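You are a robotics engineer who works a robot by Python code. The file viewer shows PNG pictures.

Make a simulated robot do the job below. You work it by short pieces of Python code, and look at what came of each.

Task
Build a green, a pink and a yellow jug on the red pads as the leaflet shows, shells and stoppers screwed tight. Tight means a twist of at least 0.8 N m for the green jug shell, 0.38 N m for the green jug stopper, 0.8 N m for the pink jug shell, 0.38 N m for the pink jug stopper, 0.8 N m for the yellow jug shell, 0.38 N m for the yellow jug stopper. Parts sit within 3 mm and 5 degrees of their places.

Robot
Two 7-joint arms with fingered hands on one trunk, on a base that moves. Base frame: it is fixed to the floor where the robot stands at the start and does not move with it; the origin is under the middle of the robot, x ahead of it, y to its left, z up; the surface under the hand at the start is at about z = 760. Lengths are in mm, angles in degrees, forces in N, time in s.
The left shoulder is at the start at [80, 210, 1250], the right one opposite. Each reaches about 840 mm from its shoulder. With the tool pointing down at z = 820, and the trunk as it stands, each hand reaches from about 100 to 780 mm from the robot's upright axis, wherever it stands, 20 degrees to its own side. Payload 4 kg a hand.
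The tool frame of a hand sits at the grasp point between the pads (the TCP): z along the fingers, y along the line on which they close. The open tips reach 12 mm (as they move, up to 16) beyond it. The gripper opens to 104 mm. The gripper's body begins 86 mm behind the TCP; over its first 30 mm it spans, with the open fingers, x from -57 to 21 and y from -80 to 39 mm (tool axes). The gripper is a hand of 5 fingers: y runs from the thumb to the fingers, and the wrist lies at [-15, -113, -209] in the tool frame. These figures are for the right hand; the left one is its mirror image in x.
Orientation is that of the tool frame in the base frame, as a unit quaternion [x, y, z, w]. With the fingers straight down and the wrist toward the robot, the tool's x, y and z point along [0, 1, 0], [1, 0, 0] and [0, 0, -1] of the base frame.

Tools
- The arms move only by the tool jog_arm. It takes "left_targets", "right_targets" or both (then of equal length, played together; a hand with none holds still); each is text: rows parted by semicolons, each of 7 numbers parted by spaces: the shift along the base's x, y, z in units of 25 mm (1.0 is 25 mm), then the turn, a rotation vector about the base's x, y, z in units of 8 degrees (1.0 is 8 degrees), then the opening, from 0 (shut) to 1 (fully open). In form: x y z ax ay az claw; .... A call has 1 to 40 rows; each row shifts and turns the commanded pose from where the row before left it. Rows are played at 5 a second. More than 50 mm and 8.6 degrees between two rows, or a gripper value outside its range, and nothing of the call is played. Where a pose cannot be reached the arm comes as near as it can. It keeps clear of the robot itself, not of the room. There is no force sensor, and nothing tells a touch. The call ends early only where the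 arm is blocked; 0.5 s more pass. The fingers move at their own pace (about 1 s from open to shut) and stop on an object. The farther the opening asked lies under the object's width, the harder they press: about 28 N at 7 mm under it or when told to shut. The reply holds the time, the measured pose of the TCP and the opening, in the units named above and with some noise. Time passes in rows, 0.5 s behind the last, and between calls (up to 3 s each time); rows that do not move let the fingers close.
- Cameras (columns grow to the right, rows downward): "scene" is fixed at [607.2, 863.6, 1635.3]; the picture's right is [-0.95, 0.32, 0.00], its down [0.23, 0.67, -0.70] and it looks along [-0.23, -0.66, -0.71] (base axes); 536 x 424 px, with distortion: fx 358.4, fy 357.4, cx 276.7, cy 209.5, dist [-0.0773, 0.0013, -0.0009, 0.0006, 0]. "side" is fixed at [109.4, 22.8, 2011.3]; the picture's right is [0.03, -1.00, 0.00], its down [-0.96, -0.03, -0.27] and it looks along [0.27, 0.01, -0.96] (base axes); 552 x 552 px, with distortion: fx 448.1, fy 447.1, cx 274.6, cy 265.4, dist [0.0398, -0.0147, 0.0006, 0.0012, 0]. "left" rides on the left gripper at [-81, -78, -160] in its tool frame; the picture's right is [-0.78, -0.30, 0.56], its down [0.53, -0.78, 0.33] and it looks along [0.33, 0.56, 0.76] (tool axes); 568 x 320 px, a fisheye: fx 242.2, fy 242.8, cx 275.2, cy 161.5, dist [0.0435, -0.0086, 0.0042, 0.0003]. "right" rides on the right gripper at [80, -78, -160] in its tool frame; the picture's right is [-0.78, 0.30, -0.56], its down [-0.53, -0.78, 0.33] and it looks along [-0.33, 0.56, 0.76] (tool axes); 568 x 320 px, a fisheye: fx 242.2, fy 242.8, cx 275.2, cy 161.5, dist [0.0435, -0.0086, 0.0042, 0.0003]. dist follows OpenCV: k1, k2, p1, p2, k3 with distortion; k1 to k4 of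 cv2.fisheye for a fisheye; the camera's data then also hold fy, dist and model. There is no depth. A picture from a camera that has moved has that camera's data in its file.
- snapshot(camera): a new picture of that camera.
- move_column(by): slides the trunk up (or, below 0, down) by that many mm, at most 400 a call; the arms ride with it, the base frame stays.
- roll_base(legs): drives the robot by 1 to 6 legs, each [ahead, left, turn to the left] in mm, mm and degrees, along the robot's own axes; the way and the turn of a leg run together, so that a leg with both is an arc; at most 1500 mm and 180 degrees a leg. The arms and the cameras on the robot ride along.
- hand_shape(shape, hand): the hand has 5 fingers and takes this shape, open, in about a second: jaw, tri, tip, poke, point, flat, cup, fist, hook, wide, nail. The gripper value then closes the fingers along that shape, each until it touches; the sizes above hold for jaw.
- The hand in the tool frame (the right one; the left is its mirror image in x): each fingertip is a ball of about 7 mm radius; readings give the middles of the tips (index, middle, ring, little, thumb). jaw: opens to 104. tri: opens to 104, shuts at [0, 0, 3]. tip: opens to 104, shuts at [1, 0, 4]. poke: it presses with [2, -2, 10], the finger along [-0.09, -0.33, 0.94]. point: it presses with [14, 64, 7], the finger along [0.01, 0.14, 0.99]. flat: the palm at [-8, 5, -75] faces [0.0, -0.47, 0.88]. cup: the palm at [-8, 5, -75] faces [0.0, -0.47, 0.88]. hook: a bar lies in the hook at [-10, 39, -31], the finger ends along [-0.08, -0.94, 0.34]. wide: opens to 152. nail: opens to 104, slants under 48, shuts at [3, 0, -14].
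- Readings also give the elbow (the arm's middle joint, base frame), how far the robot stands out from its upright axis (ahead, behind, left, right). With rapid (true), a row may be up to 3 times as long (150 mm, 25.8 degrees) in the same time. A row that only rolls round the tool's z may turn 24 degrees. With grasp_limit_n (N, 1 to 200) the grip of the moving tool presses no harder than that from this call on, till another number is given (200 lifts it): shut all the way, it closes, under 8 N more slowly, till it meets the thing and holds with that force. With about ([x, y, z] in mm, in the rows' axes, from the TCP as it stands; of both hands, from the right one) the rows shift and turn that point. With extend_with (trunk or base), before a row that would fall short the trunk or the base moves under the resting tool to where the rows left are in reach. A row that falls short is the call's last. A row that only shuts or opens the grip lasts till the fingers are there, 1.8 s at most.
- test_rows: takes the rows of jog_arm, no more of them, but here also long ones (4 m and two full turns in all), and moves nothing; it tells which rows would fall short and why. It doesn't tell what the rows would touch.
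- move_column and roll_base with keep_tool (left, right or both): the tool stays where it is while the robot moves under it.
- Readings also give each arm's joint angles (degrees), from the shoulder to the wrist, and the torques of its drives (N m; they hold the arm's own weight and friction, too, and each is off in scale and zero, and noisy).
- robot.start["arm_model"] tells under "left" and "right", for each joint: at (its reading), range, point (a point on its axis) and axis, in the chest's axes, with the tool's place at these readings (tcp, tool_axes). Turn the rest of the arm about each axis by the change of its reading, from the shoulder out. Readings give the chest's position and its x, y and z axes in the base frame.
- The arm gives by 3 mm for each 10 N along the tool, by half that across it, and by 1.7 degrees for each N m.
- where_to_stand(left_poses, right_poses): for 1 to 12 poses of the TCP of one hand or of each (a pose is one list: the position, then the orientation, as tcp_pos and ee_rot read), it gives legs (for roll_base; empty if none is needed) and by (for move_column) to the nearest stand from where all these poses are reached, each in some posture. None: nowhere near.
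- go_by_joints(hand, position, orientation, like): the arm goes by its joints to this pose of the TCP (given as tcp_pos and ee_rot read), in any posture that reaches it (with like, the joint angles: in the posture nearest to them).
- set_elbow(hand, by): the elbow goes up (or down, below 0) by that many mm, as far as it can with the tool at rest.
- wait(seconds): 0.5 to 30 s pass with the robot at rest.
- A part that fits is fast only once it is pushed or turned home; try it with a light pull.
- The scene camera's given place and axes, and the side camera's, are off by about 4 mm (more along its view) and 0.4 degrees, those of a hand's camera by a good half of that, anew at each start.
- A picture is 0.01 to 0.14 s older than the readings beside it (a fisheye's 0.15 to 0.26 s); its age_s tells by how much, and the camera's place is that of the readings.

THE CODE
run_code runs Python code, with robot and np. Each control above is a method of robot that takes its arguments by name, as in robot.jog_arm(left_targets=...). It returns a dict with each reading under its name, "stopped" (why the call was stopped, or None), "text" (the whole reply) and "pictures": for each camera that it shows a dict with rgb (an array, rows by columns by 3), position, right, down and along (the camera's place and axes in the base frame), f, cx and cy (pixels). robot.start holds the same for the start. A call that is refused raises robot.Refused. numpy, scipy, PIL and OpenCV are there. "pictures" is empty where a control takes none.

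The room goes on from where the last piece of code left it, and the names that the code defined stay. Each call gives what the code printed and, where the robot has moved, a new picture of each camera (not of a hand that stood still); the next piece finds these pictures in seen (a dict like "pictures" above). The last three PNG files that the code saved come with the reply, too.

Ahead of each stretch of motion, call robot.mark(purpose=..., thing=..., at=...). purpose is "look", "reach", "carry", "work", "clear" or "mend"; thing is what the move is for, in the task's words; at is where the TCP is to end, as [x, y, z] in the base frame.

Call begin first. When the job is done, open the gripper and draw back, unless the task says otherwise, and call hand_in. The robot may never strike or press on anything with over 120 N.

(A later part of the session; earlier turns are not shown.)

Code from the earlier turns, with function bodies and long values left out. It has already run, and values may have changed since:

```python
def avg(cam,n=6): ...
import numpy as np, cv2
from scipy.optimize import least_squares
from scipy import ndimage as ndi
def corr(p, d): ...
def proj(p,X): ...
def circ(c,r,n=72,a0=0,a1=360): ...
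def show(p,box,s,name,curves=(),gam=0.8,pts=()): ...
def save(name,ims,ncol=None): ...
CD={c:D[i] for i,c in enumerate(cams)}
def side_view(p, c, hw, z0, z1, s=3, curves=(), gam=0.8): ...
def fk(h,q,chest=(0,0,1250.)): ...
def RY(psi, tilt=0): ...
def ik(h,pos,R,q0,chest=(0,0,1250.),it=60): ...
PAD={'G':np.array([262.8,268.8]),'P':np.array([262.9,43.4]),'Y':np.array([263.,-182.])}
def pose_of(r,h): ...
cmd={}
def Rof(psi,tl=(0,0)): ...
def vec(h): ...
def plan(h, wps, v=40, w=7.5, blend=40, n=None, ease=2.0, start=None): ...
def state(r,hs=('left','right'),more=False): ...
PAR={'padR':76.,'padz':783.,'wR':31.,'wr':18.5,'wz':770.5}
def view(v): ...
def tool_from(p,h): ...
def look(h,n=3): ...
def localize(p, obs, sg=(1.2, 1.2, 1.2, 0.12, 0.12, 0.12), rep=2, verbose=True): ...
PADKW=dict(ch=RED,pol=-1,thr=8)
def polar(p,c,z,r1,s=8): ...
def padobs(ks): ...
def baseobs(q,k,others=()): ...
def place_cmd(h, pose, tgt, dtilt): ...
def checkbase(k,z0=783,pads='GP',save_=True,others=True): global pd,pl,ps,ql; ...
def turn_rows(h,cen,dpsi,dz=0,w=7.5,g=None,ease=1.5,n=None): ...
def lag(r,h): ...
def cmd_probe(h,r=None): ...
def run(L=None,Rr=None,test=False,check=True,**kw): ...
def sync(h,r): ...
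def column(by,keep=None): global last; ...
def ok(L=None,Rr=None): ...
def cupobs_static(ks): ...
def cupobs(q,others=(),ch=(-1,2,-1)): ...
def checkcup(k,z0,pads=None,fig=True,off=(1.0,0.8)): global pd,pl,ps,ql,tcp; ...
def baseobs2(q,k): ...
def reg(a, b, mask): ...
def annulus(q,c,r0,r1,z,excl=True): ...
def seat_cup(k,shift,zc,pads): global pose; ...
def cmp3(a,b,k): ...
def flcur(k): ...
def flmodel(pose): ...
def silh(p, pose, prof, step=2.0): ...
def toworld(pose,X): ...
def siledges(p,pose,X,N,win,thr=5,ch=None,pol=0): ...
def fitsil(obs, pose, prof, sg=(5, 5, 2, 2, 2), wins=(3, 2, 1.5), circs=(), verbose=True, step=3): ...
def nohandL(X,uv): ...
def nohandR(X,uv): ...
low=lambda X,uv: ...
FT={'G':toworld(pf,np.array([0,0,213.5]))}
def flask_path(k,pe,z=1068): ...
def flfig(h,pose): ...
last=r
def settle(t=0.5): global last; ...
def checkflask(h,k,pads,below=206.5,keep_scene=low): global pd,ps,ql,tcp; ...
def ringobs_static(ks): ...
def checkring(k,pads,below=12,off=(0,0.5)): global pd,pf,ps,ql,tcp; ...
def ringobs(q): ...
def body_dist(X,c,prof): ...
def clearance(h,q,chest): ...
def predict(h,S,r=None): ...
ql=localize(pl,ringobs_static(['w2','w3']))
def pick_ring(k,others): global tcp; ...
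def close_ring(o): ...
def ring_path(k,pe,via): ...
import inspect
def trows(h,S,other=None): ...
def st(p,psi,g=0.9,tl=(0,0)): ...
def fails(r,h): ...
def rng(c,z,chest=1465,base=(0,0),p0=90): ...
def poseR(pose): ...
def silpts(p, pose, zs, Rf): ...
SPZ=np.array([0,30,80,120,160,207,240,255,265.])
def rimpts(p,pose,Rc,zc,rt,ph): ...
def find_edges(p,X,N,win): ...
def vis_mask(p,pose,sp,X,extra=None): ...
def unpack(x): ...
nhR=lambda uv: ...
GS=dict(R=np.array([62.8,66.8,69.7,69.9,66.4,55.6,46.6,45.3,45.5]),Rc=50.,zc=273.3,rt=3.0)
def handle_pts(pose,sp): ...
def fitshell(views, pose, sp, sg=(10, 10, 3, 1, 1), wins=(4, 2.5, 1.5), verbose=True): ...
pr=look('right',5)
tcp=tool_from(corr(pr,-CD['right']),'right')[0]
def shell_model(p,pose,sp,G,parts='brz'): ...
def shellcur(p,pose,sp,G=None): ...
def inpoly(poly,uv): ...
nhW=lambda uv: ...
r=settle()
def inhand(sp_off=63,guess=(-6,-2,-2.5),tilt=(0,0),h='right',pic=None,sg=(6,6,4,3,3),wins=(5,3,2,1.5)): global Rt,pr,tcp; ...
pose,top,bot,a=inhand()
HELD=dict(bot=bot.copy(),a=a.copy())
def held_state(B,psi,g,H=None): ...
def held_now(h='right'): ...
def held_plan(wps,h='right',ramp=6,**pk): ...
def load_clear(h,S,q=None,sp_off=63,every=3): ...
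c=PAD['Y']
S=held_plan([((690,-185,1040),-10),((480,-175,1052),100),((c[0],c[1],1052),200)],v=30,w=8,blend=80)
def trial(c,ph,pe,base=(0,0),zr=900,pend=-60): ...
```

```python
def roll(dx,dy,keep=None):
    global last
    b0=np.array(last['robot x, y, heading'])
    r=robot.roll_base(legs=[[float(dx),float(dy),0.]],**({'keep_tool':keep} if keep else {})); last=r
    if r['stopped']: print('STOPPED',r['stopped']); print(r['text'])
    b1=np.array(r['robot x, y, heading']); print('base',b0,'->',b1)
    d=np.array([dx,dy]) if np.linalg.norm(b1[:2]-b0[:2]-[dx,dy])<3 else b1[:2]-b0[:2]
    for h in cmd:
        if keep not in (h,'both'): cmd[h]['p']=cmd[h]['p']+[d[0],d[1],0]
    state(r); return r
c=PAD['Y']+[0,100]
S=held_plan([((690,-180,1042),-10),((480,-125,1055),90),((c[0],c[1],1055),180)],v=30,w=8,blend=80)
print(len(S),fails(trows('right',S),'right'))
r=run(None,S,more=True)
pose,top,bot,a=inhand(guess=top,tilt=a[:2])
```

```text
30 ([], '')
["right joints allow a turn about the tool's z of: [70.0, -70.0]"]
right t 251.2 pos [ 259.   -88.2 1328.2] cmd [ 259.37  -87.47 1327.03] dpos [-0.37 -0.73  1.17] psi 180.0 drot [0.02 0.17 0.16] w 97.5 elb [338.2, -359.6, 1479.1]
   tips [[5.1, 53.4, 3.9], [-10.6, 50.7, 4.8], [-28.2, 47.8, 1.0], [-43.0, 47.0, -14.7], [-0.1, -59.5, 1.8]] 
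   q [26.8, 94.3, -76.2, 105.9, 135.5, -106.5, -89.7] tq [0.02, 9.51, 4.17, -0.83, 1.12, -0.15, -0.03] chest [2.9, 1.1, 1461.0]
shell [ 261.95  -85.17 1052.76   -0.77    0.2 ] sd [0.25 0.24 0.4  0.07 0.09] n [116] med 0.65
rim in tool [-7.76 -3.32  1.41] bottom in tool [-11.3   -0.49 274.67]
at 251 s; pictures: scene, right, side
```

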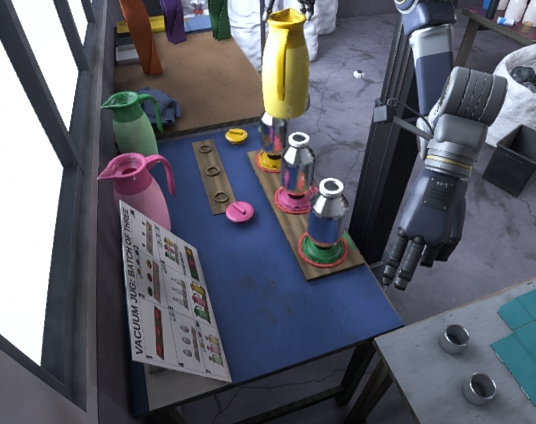

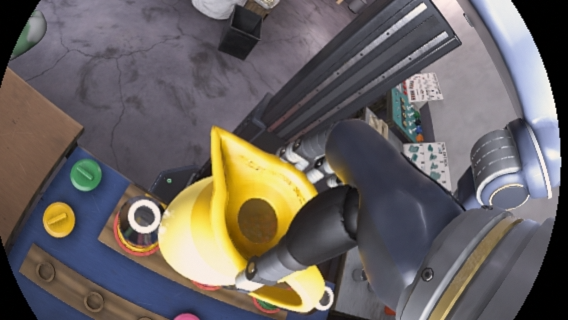

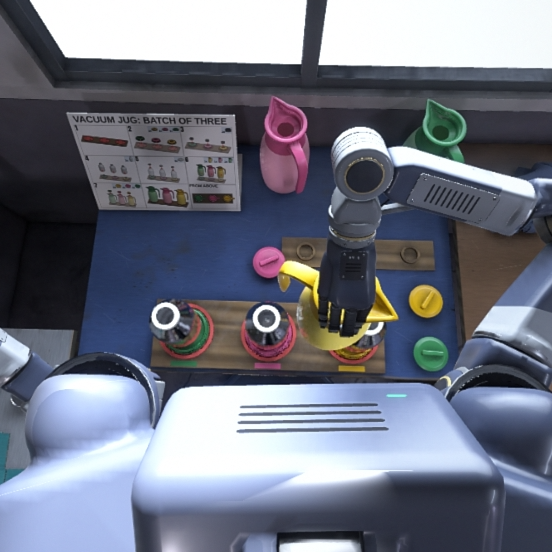

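```python
r=roll(0,-100); r=settle(); state(r,['right'],more=True)
ps=corr(avg('scene',6),CD['scene']); pd=corr(avg('side',6),CD['side']); pr=look('right',5)
pose,top,bot,a=inhand(guess=(-6.1,-2.9,-1.4),tilt=HELD['a'][:2],pic=pr,sg=(6,6,1,3,3))
print('tcp',tcp,tcp-cmd['right']['p'])
sp=cmd['right']['psi']+63
pose2,Es=fitshell([(ps,'bz',None,.3)],pose,sp,sg=(10,10,.7,.3,.3),wins=(2,1.5,1.5))
ims=[side_view(v,pose[:2],130,760,1340,1.6,shellcur(v,pose,sp)+[circ((*PAD['Y'],786),75),circ((*FT['Y'][:2],1031),29.5)],gam=0.9) for v in (ps,pd)]
save('a.png',ims+[show(pr,(100,100,360,320),3.5,None,shellcur(pr,pose,sp)+[np.r_[circ((*PAD['Y'],786),75),circ((*PAD['P'],786),75),circ((*PAD['G'],786),75)]],1.0)])
```

```text
base [-0.3  1.8  0.1] -> [  -2.7 -101.4    0.4]
left t 253.0 pos [ 329.5  512.8 1205.2] cmd [ 327.6  516.8 1202. ] dpos [ 1.9 -4.   3.2] psi 45.0 drot [ 0.13  0.32 -0.03] w 81.6 elb [84.0, 279.1, 1216.7]
right t 253.0 pos [ 258.6 -195.6 1327. ] cmd [ 256.97 -190.67 1327.03] dpos [ 1.63 -4.93 -0.03] psi 180.0 drot [0.43 0.09 0.24] w 98.1 elb [339.9, -465.3, 1475.8]
right t 253.5 pos [ 258.8 -190.6 1328.7] cmd [ 256.97 -190.67 1327.03] dpos [1.83 0.07 1.67] psi 180.0 drot [0.02 0.17 0.16] w 98.1 elb [338.4, -463.6, 1479.4]
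   tips [[5.1, 53.4, 3.9], [-10.6, 50.7, 4.8], [-27.0, 48.6, 1.6], [-43.0, 47.0, -14.7], [-0.1, -59.5, 1.8]] 
   q [27.0, 94.3, -76.2, 105.9, 135.6, -106.6, -89.7] tq [0.68, 9.11, 4.36, -0.61, 1.16, -0.05, -0.06] chest [4.0, -99.5, 1459.6]
shell [ 262.66 -183.89 1052.68    0.06    0.08] sd [0.22 0.23 0.4  0.07 0.08] n [121] med 0.68
rim in tool [-7.62 -3.04  1.3 ] bottom in tool [-15.07  -0.49 274.49]
tcp [ 260.03 -191.77 1327.45] [ 3.06 -1.11  0.42]
shell [ 258.73 -190.36 1050.79   -0.13    0.04] sd [0.52 1.47 0.78 0.35 0.15] n [119] med 0.52
at 253 s; pictures: scene, right, left, side
```

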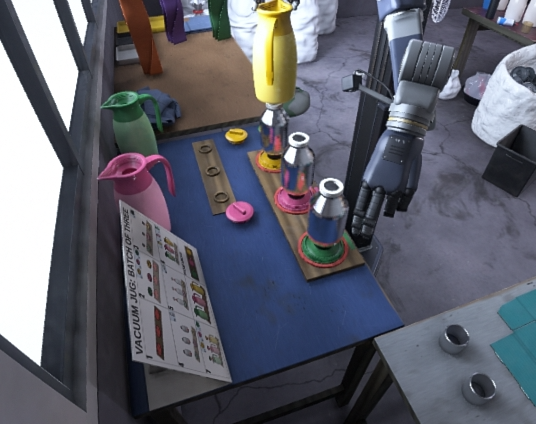

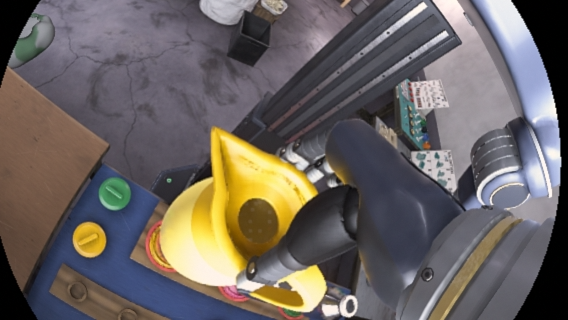

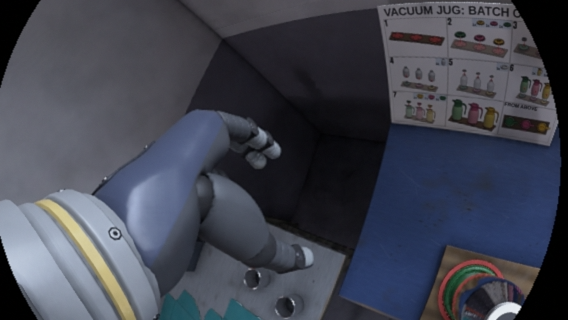

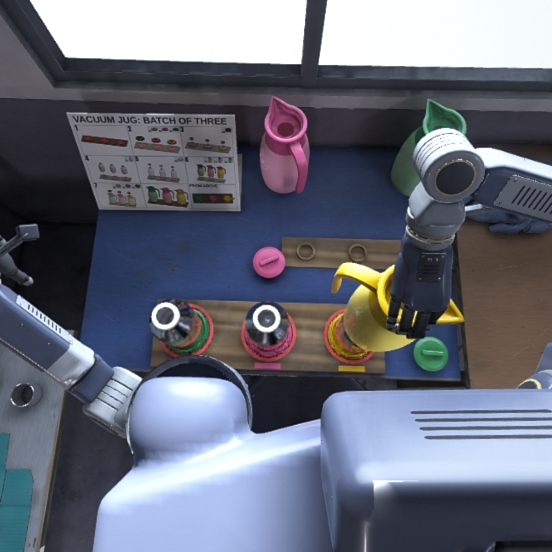

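```python
notrim=lambda uv: uv[:,1]>16
sidem=lambda uv: (uv[:,0]<384)|(uv[:,1]>340)
pose2,Es=fitshell([(ps,'bz',notrim,.3),(pd,'bz',sidem,.3)],pose2,sp,sg=(10,10,2,.3,.3),wins=(2,1.5,1.2))
ex=[circ((*PAD['Y'],786),75),circ((*FT['Y'][:2],1031),29.5)]
A=show(ps,(235,0,315,180),5,None,shellcur(ps,pose2,sp)[:4]+ex,1.0); B=show(pd,(320,255,470,370),8,None,shellcur(pd,pose2,sp)[:4]+ex,1.0)
save('a.png',[A,B])
C=show(pr,(60,110,370,320),5,None,shellcur(pr,pose,sp)[:1]+[shellcur(pr,pose,sp)[4],np.r_[circ((*PAD['Y'],786),75),circ((*PAD['P'],786),75),circ((*PAD['G'],786),75)],circ((*FT['G'][:2],1031),29.5)],1.3)
save('b.png',[C])
```

```text
shell [ 260.   -183.76 1052.79    0.59    0.16] sd [0.17 0.23 0.38 0.16 0.09] n [117, 72] med 0.53
at 253 s; pictures: b.png
```

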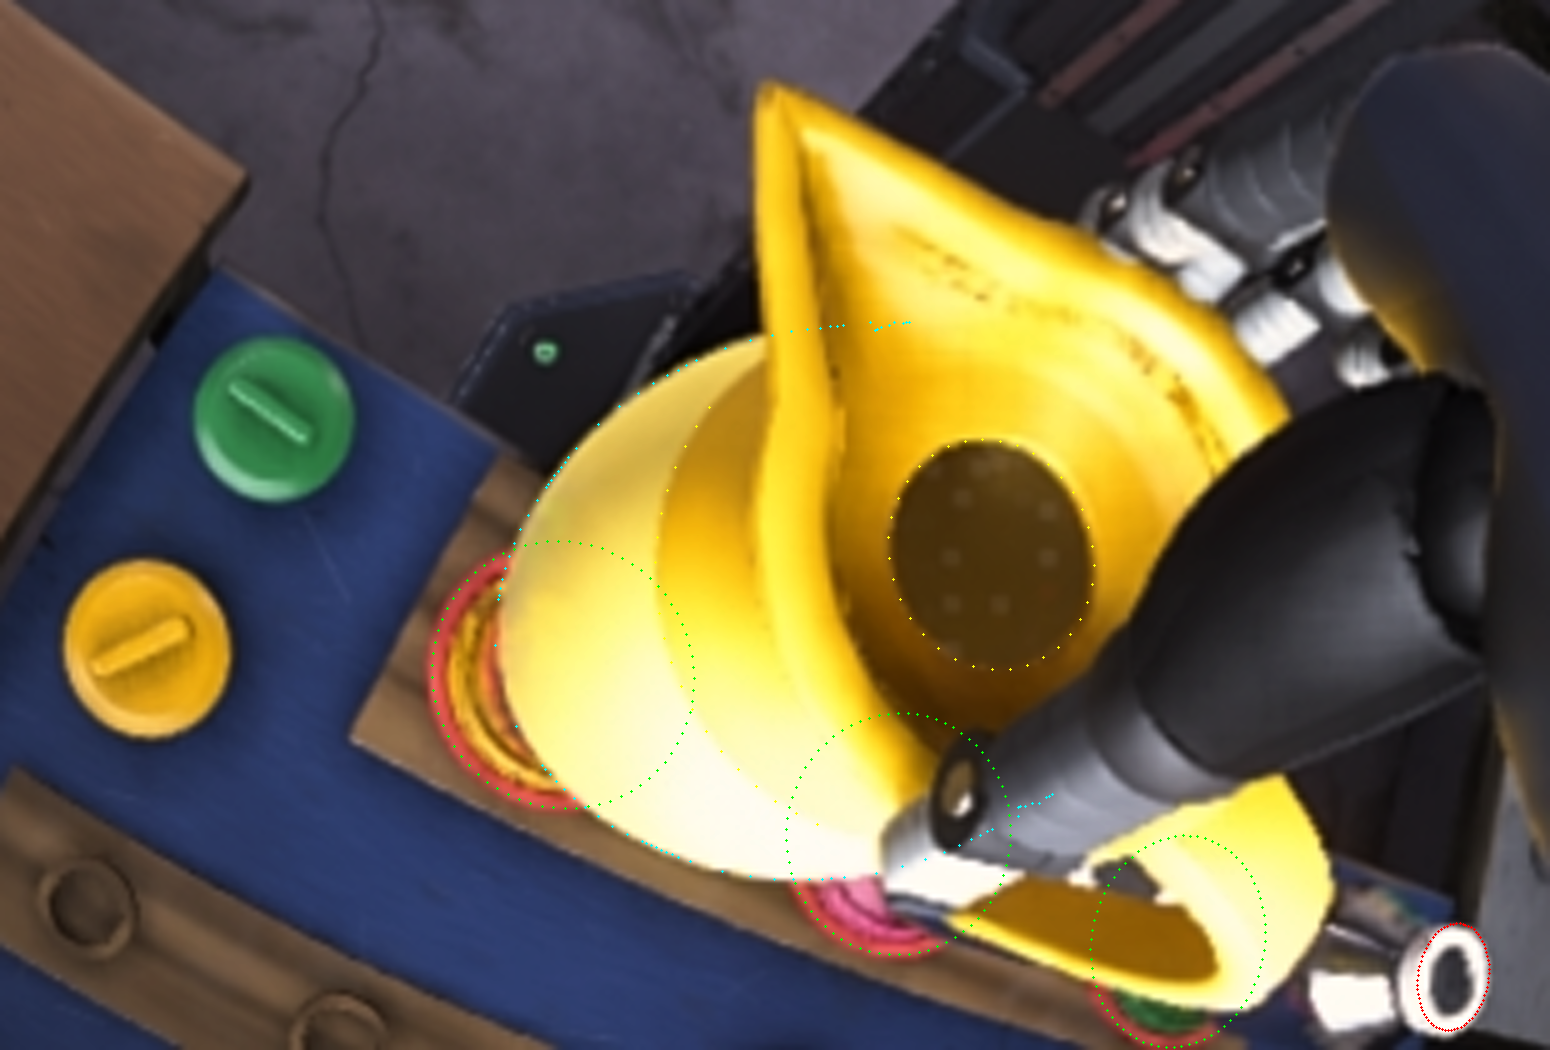

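```python
def hcat(ims,name='a.png'):
    H=max(i.shape[0] for i in ims); o=np.concatenate([np.pad(i,((0,H-i.shape[0]),(0,4),(0,0))) for i in ims],1)
    if max(o.shape[:2])>1780: f=1780/max(o.shape[:2]); o=cv2.resize(o,None,fx=f,fy=f,interpolation=cv2.INTER_AREA)
    save(name,[o])
hcat([A,B])
bot=np.array([-14.3,-0.6,274.0]); top=np.array([-7.1,-3.0,0.8]); a=(top-bot)/np.linalg.norm(top-bot); HELD=dict(bot=bot,a=a)
print('held_now',held_now()); OFF=np.array([260.8,-183.8,1052.8])-held_now(); print('offset real-cmd',OFF)
c=PAD['Y']-OFF[:2]
for pe in (303,):
    S=held_plan([((c[0],c[1],1040),185),((c[0],c[1],960),250),((c[0],c[1],895),pe),((c[0],c[1],825),pe)],v=14,w=7.5,blend=10,ramp=3)
    W=[((c[0],c[1],792),pe)]+[((c[0],c[1],789),a_) for a_ in list(np.arange(pe-30,70,-30))+list(np.arange(50,-40,-12))]
    SS=np.r_[S,np.array([held_state(w[0],w[1],.55) for w in W])]
    f,why=fails(trows('right',SS[-40:] if len(SS)>40 else SS),'right'); print(len(S),len(SS),[SS[-40:][i][2:4].round(0).tolist() for i in f],why)
q=load_clear('right',SS,every=4)
```

```text
held_now [ 259.51 -183.84 1052.76]
offset real-cmd [1.29 0.04 0.04]
24 40 [] 
0 [ 257. -190. 1324.  181.] elbow [ 342. -461. 1476.] clear 144 q [  26.   94.  -77.  106.  135. -107.  -90.] e 0.000
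4 [ 262. -189. 1286.  208.] elbow [ 363. -416. 1455.] clear 144 q [  17.   90.  -82.  105.  126. -115. -109.] e 0.000
8 [ 265. -188. 1250.  237.] elbow [ 374. -376. 1474.] clear 156 q [   9.   92.  -92.  108.  117. -115. -133.] e 0.000
12 [ 268. -185. 1215.  266.] elbow [ 380. -342. 1469.] clear 161 q [   2.   91.  -99.  113.  102. -115. -152.] e 0.000
16 [ 269. -181. 1179.  295.] elbow [ 382. -318. 1463.] clear 167 q [  -2.   89. -108.  120.   85. -111. -170.] e 0.000
20 [ 269. -180. 1126.  303.] elbow [ 372. -257. 1515.] clear 188 q [ -14.   98. -128.  119.   83.  -89. -170.] e 0.000
24 [ 269. -180. 1066.  303.] elbow [ 373. -239. 1469.] clear 191 q [ -17.   89. -136.  112.   75.  -85. -168.] e 0.000
28 [ 258. -189. 1063.  183.] elbow [ 359. -421. 1425.] clear 190 q [  18.   81. -123.   96.  114.  -72. -116.] e 0.000
32 [ 257. -174. 1063.   50.] elbow [  99. -555. 1285.] clear 184 q [  83.   52. -142.  128.   16.  -50.   24.] e 0.000
36 [ 264. -174. 1063.    2.] elbow [ 161. -497. 1237.] clear 152 q [  64.   39. -146.  128.  -16.  -90.   88.] e 0.000
39 [ 267. -177. 1063.  -34.] elbow [ 111. -412. 1178.] clear 116 q [  67.   17. -142.  119.  -26. -114.  100.] e 0.000
at 253 s; pictures: scene, side, a.png
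```

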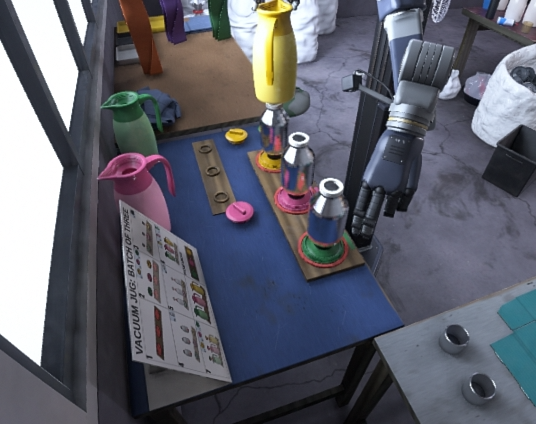

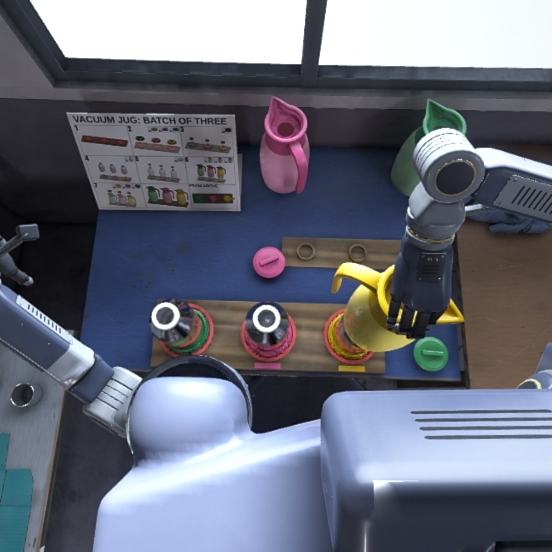

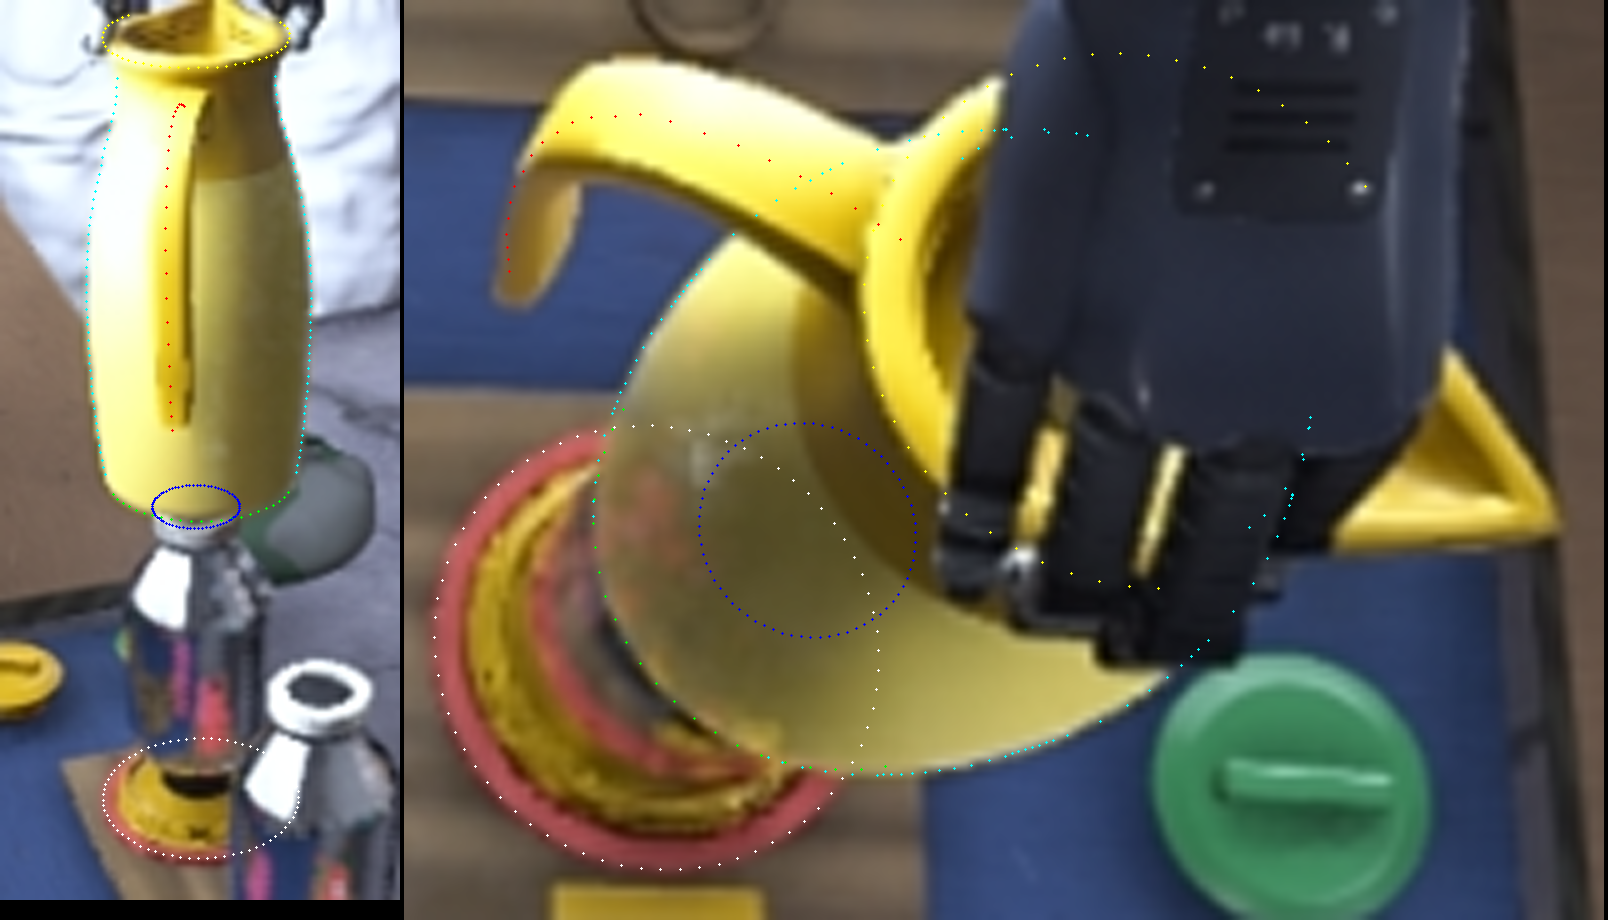

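```python
r=run(None,S,more=True); r=settle(); state(r,['right'],more=True)
def checkshell(k,pads,scm=None,sdm=None,use_side=True):
    global ps,pd,pr,ql,pose,pose2
    ps=corr(avg('scene',6),CD['scene']); pd=corr(avg('side',6),CD['side']); pr=look('right',5)
    sp=cmd['right']['psi']+SPO
    ql=localize(pr,padobs_r(pads,pr))
    pose,t_,b_,a_=inhand(sp_off=SPO,guess=HELD['bot']+273.3*HELD['a'],tilt=HELD['a'][:2],pic=ql,sg=(6,6,1,3,3),wins=(3,2,1.5))
    print('hand view: rel pad',pose[:2]-PAD[k],'z %.1f'%pose[2],'| tcp d',tcp-cmd['right']['p'])
    return pose
SPO=63
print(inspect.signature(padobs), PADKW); 
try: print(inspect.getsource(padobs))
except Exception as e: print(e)
ps=corr(avg('scene',6),CD['scene']); pd=corr(avg('side',6),CD['side']); pr=look('right',5); sp=cmd['right']['psi']+SPO
pose,t_,b_,a_=inhand(guess=HELD['bot']+273.3*HELD['a'],tilt=HELD['a'][:2],pic=pr,sg=(6,6,1,3,3),wins=(3,2,1.5))
ex=[np.r_[circ((*PAD['Y'],786),75),circ((*PAD['P'],786),75),circ((*PAD['G'],786),75)]]
A=show(ps,(235,50,335,190),6,None,shellcur(ps,pose,sp)[:4]+ex,1.0); B=show(pd,(310,270,430,400),7,None,shellcur(pd,pose,sp)[:4]+ex,1.0); hcat([A,B])
hcat([show(pr,(60,60,370,320),5,None,shellcur(pr,pose,sp)[:1]+[shellcur(pr,pose,sp)[4]]+ex,1.0)],'b.png')
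```

```text
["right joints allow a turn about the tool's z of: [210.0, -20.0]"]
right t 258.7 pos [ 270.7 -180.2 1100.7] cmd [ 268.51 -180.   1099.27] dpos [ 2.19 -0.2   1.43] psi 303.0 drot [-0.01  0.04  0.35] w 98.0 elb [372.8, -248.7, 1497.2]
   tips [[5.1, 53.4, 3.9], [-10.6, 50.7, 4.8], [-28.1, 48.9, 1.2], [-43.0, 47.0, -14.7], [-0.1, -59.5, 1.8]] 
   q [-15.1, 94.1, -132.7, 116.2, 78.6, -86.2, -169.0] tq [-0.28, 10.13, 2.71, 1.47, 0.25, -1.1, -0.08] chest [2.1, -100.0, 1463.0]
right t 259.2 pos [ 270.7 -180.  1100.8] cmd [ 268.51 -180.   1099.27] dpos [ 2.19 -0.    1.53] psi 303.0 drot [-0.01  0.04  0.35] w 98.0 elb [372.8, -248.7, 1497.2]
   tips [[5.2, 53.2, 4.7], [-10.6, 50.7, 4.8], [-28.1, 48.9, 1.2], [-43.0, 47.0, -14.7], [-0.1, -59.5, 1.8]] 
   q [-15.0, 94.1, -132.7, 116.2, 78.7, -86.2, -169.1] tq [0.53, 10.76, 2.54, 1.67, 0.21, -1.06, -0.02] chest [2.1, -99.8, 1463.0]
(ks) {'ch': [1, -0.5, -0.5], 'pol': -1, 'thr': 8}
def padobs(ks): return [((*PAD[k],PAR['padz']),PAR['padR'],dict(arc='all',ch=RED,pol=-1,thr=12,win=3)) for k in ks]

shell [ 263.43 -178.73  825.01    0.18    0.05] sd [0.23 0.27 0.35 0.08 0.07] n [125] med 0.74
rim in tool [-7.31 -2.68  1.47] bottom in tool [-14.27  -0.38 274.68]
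at 259 s; pictures: scene, right, side, a.png, b.png
```

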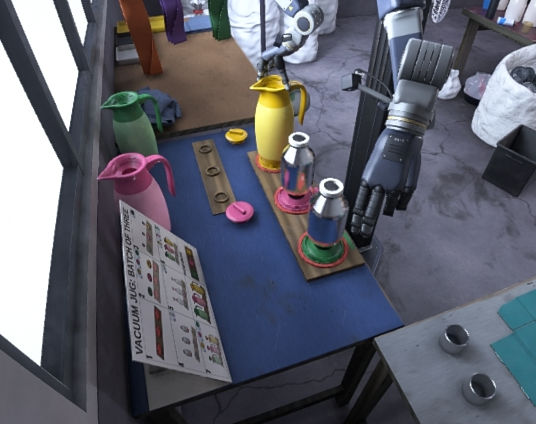

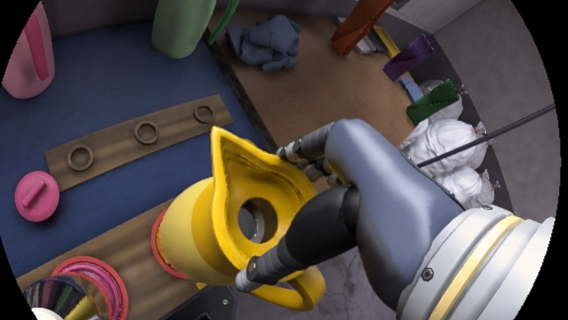

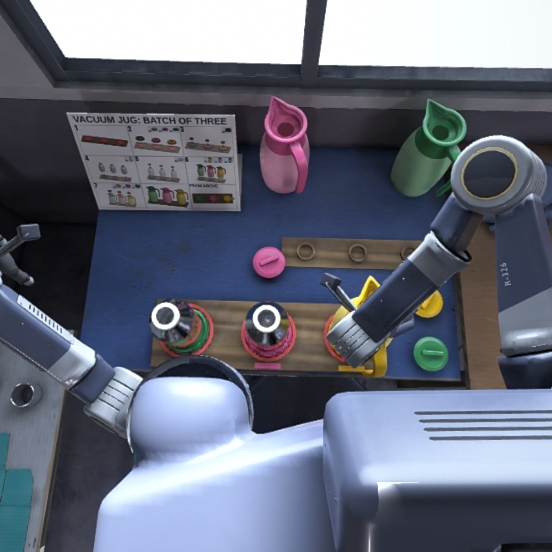

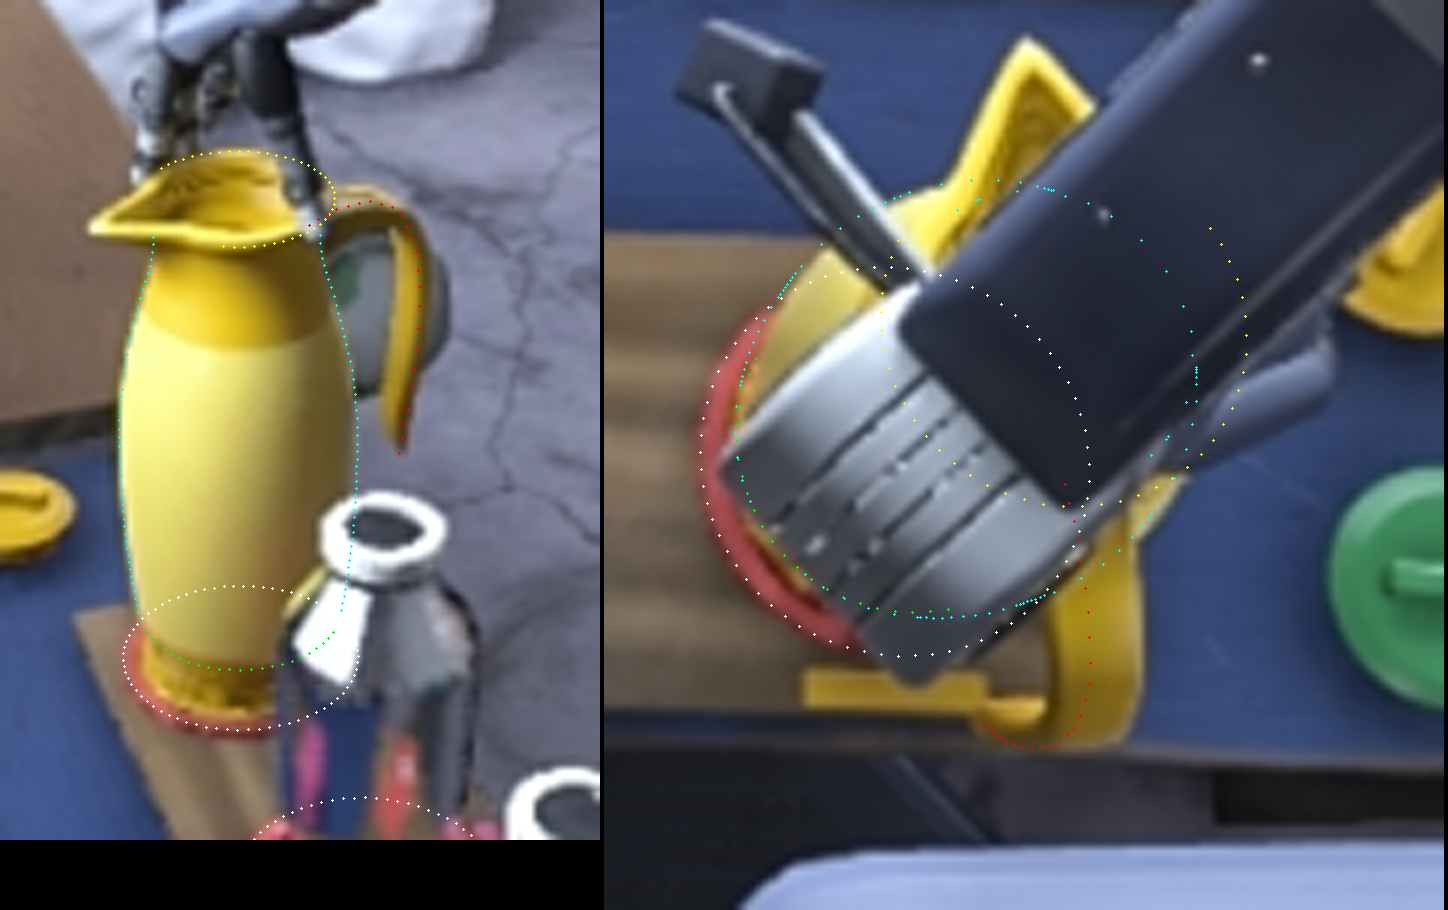

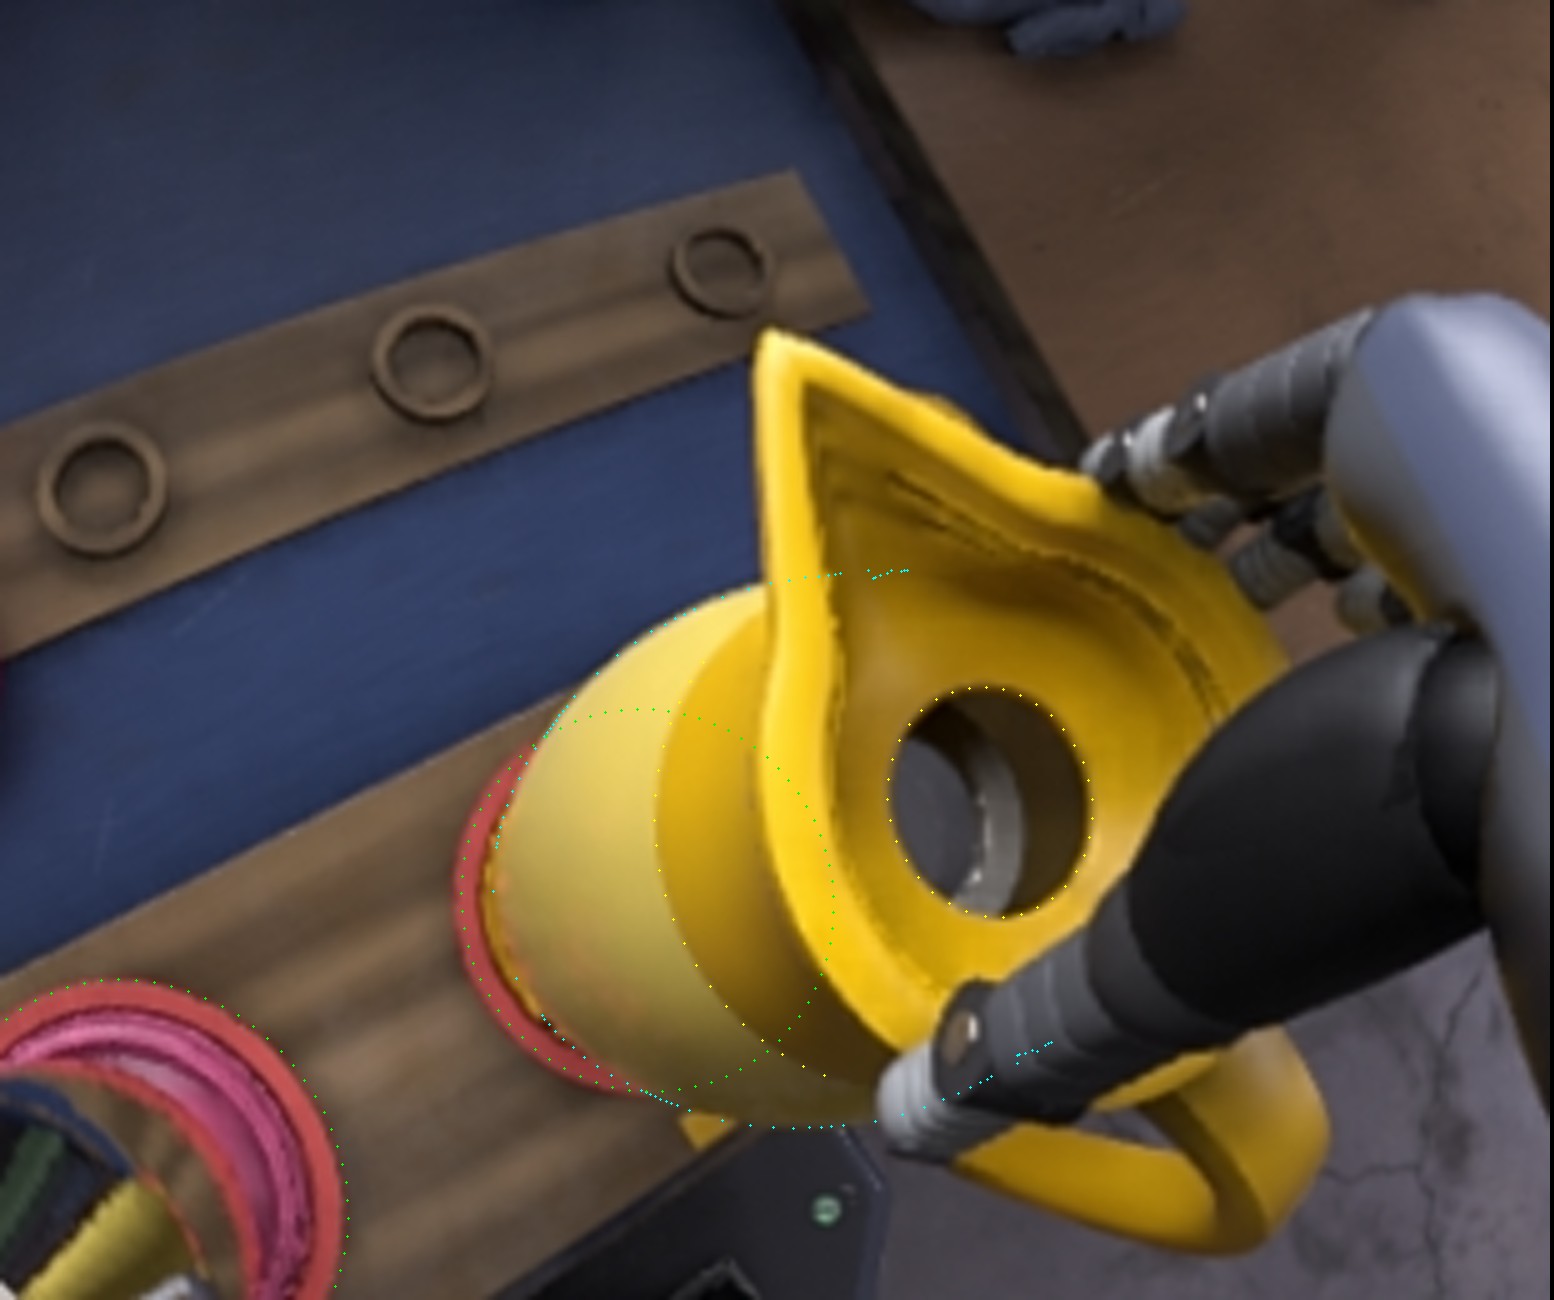

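```python
print(PAR)
def padloc(p,arcs,sg=(3,3,1.0,.12,.12,.2),wins=(3,2,1.5),mask=None):
    # arcs: {pad: None or (a0,a1)}; registers the camera on the pads' outlines
    d=np.zeros(6)
    def model(q,k):
        a=arcs[k] or (0,360); ph=np.radians(np.arange(a[0],a[1],4.)); N=np.c_[np.cos(ph),np.sin(ph),0*ph]; X=np.r_[PAD[k],0]+N*PAR['padR']
        facing=((p['position']-X)[:,:2]*N[:,:2]).sum(1)>0; X[:,2]=np.where(facing,775.5,PAR['padz']); return X,N
    for win in wins:
        q=corr(p,d); Es=[]
        for k in arcs:
            X,N=model(q,k); e,n,good=find_edges(q,X,N,win)
            im=q['rgb'].astype(float); ins=e-1.5*n; out=e+2*n
            ci=np.stack([ndi.map_coordinates(im[...,c],[ins[:,1],ins[:,0]],order=1,mode='nearest') for c in range(3)],1); co=np.stack([ndi.map_coordinates(im[...,c],[out[:,1],out[:,0]],order=1,mode='nearest') for c in range(3)],1)
            good&=(ci[:,0]>1.5*ci[:,1])&(ci[:,2]>.75*ci[:,1])&(ci[:,2]<1.35*ci[:,1])&(co[:,0]<1.55*co[:,1])&(co[:,0]>1.05*co[:,1])&(co[:,2]>.5*co[:,1])&(co[:,2]<1.02*co[:,1])
            if mask is not None: good&=mask(e)
            Es.append((X,e,n,good))
        f=lambda d: np.r_[np.concatenate([((proj(corr(p,d),X)-e)*n).sum(1)[g]/.3 for X,e,n,g in Es]),d/np.array(sg)]
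        s=least_squares(f,d,loss='soft_l1'); d=s.x
    print('padloc',d.round(2),'n',[int(E[3].sum()) for E in Es],'med %.2f'%np.median(abs(s.fun[:-6]))); 
    return corr(p,d),np.concatenate([E[0][E[3]] for E in Es])
ql,used=padloc(pr,{'Y':None,'P':None})
pose,t_,b_,a_=inhand(guess=HELD['bot']+273.3*HELD['a'],tilt=HELD['a'][:2],pic=ql,sg=(6,6,1,3,3),wins=(3,2,1.5))
print('rel pad',pose[:2]-PAD['Y'],'tcp d',tcp-cmd['right']['p'])
ql2=localize(pr,padobs('YP')); print(ql2['position']-ql['position'])
scm=lambda uv: ~((uv[:,0]>280)&(uv[:,1]>130))
pose2,Es=fitshell([(ps,'brzc',scm,.3)],pose,sp,sg=(10,1,.7,.3,.3),wins=(2,1.5,1.2))
qs,u2=padloc(ps,{'Y':None,'P':None,'G':None},sg=(1,1,1,.05,.05,.05))
hcat([show(ql,(20,170,260,320),7,None,shellcur(ql,pose,sp)[:1]+[used],1.0)],'b.png')
```

```text
{'padR': np.float64(75.08452665808082), 'padz': np.float64(785.9430100113407), 'wR': np.float64(30.04172971728882), 'wr': np.float64(19.162203673454872), 'wz': np.float64(773.3025582587687), 'padGx': np.float64(262.2367683755637), 'padGy': np.float64(269.2693626206655), 'padPx': np.float64(262.1159527298305), 'padPy': np.float64(43.96501582902474), 'padYx': np.float64(262.2282483895769), 'padYy': np.float64(-181.28505624471424), 'w1x': np.float64(510.20854854784807), 'w1y': np.float64(338.7343057585971), 'w2x': np.float64(549.6719875656576), 'w2y': np.float64(245.3338724194395), 'w3x': np.float64(552.3435675810597), 'w3y': np.float64(154.1541185329073)}
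padloc [-0.33  1.43  4.84  0.    0.03  0.11] n [32, 44] med 0.80
shell [ 262.85 -181.11  820.6     0.16   -0.02] sd [0.23 0.27 0.35 0.08 0.07] n [125] med 0.73
rim in tool [-7.31 -2.68  1.47] bottom in tool [-14.27  -0.38 274.67]
rel pad [0.62 0.17] tcp d [ 1.81 -0.18 -3.73]
loc [-0.15 -0.02  0.79] [-0.   -0.01 -0.02] n [23, 29] med 0.19 inl 1.00
[-0.15 -0.02  0.79]
shell [ 260.57 -194.13  819.17   -0.61   -0.16] sd [0.57 1.69 1.08 0.22 0.14] n [129] med 0.62
padloc [-0.58  4.79 -7.88 -0.   -0.07  0.01] n [12, 39, 46] med 0.97
at 259 s; pictures: b.png
```

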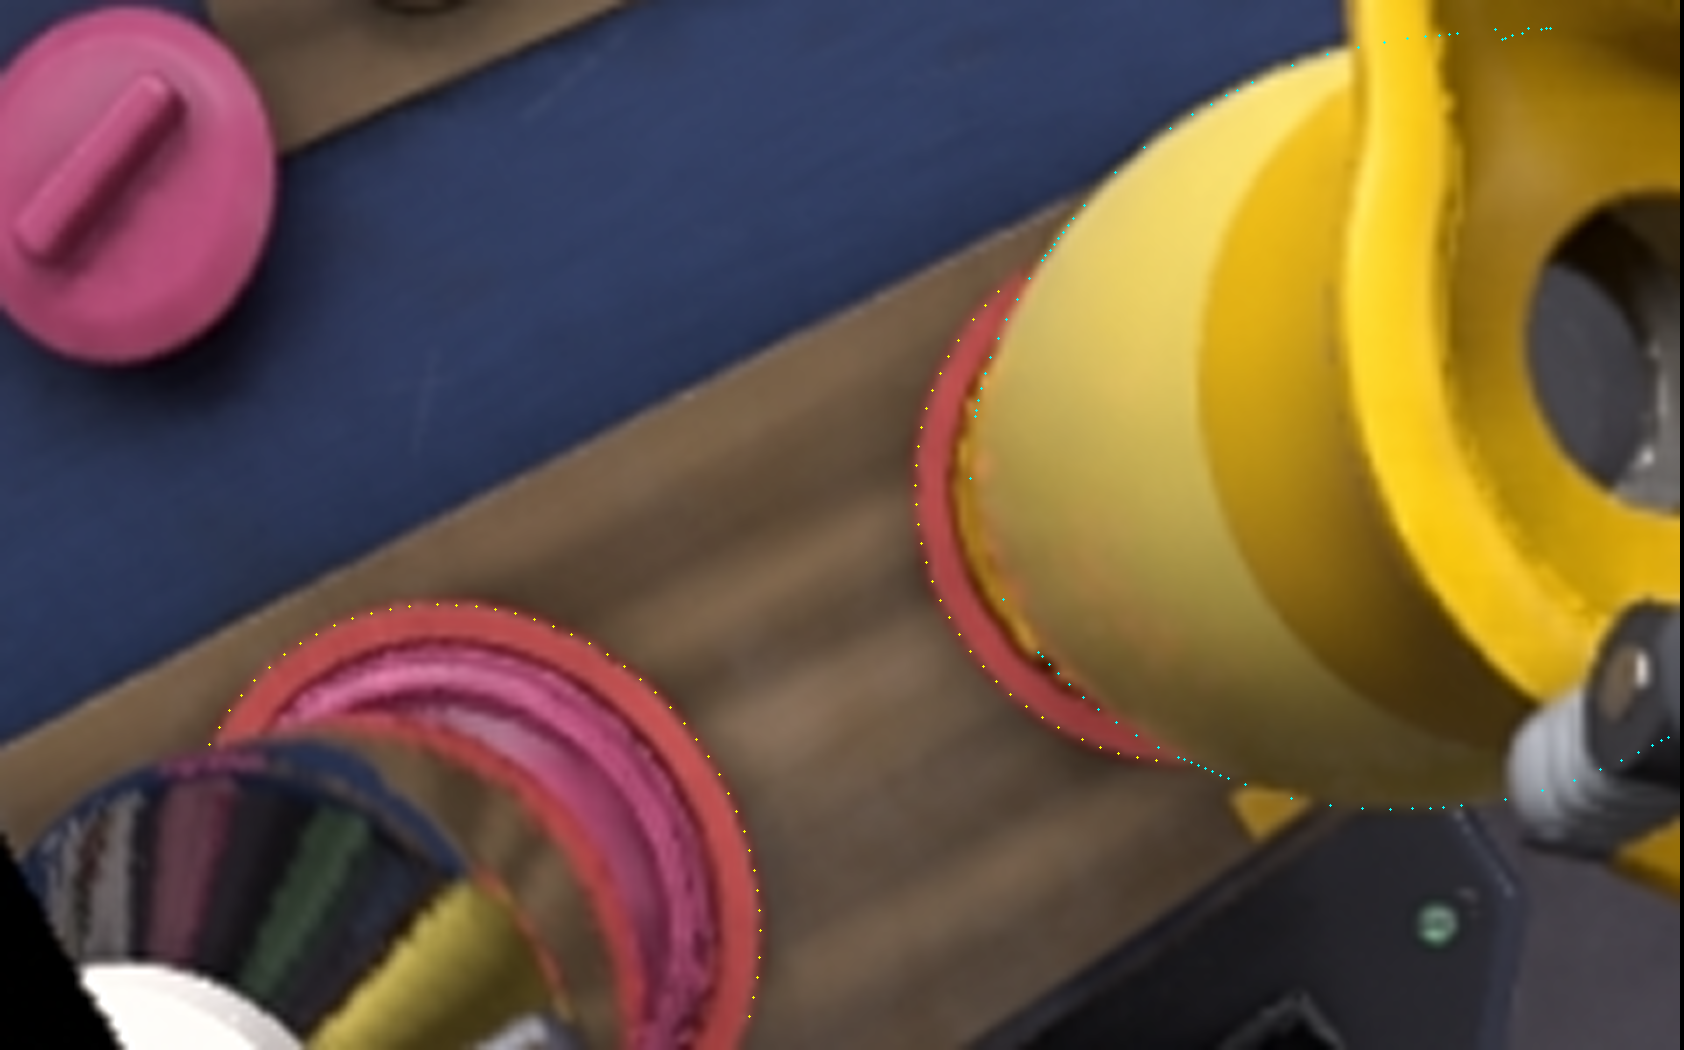

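```python
HELD['bot']=np.array([-14.3,-0.45,274.3]); HELD['a']=(np.array([-7.2,-2.75,1.1])-HELD['bot']); HELD['a']/=np.linalg.norm(HELD['a'])
B=held_now(); print(B); c=B[:2]+[-1.0,-0.2]
def brief(r,h='right'):
    p,R=pose_of(r,h); print('t',r['t'],'Bz %.1f'%held_now()[2],'psi %.1f'%cmd[h]['psi'],'dpos',(p-cmd[h]['p']).round(1),'lag',lag(r,h).round(2),'w',r[h+'_grip_width'],'tq',r[h+'_joint torques'],'thumb',r[h+'_fingertips'][4],'idx',r[h+'_fingertips'][0])
brief(last)
r=run(None,held_plan([((c[0],c[1],806),),((c[0],c[1],797),)],v=5,blend=2,ramp=2,ease=1.5),quiet=True); brief(r)
dz=pose_of(r,'right')[0][2]-cmd['right']['p'][2]
if dz<3.2:
    r=run(None,held_plan([((c[0],c[1],792),)],v=2.5,ease=.5),quiet=True); brief(r)
```

```text
[ 261.03 -181.45  824.7 ]
t 259.2 Bz 824.7 psi 303.0 dpos [ 2.2 -0.   1.5] lag [-0.01  0.04  0.35] w 98.0 tq [0.53, 10.76, 2.54, 1.67, 0.21, -1.06, -0.02] thumb [-0.1, -59.5, 1.8] idx [5.2, 53.2, 4.7]
["right joints allow a turn about the tool's z of: [200.0, -20.0]"]
t 261.1 Bz 797.0 psi 303.0 dpos [3.8 0.9 3.4] lag [ 0.16 -0.04  0.36] w 98.5 tq [0.16, 8.4, 1.57, 2.23, 0.48, 0.27, -0.17] thumb [-0.1, -59.5, 1.8] idx [5.7, 52.2, 4.3]
at 261 s; pictures: scene, right, side
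```

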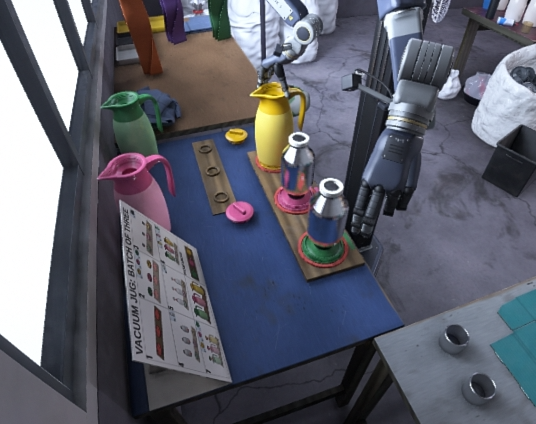

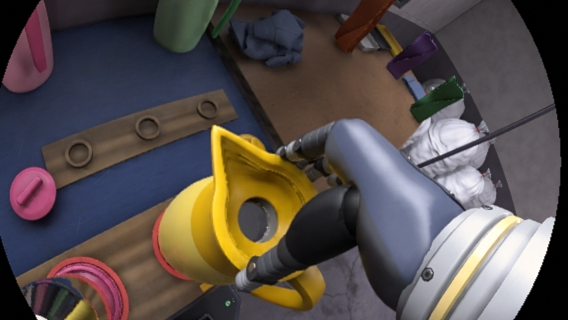

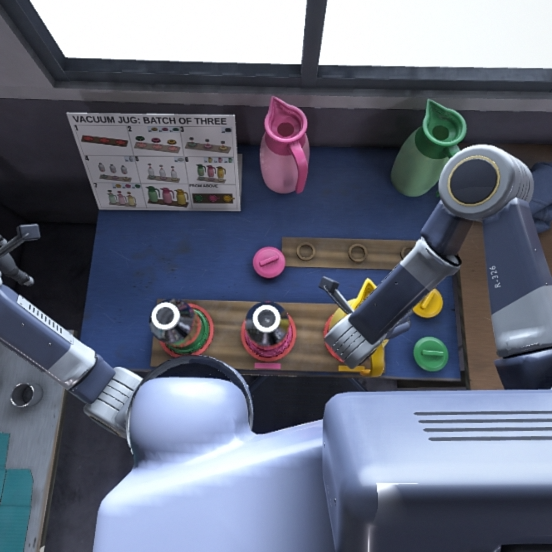

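```python
def checkshell(k,pads,box=(20,150,300,320),scm=None):
    global ps,pd,ql,pose,sp
    ps=corr(avg('scene',6),CD['scene']); pd=corr(avg('side',4),CD['side']); p_=look('right',5); sp=cmd['right']['psi']+SPO
    ql,used=padloc(p_,{j:None for j in pads})
    pose,t_,b_,a_=inhand(sp_off=SPO,guess=HELD['bot']+273.3*HELD['a'],tilt=HELD['a'][:2],pic=ql,sg=(6,6,1,3,3),wins=(3,2,1.5))
    tc0=tool_from(corr(p_,-CD['right']),'right')[0]; zz=pose[2]+tc0[2]-tcp[2]
    print('bottom rel pad',(pose[:2]-PAD[k]).round(1),'z by arm %.1f'%zz,'tilt',pose[3:].round(2),'| tcp d',(tcp-cmd['right']['p']).round(1))
    po_=pose.copy(); po_[2]=zz; u=proj(ps,np.r_[PAD[k],790]); ex=[circ((*PAD[k],786),75)]
    A=show(ps,(int(u[0])-32,int(u[1])-40,int(u[0])+32,int(u[1])+24),11,None,[],0.8); A2=show(ps,(int(u[0])-32,int(u[1])-40,int(u[0])+32,int(u[1])+24),11,None,shellcur(ps,po_,sp)[:3]+ex,0.8)
    hcat([A,A2]); hcat([show(ql,box,5,None,shellcur(ql,pose,sp)[:1]+[used,shellcur(ql,pose,sp)[4]],0.9)],'b.png')
    return pose,t_,b_,a_
o=checkshell('Y','YP')
```

```text
padloc [-0.6   2.31  4.81 -0.03  0.03  0.23] n [29, 42] med 0.78
shell [ 265.18 -179.77  795.99    0.37   -0.37] sd [0.23 0.27 0.34 0.08 0.07] n [122] med 0.51
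rim in tool [-6.89 -2.61  0.41] bottom in tool [-12.57  -0.36 273.64]
bottom rel pad [3.  1.5] z by arm 800.9 tilt [ 0.37 -0.37] | tcp d [ 3.1  0.1 -1.7]
at 261 s; pictures: a.png, b.png
```

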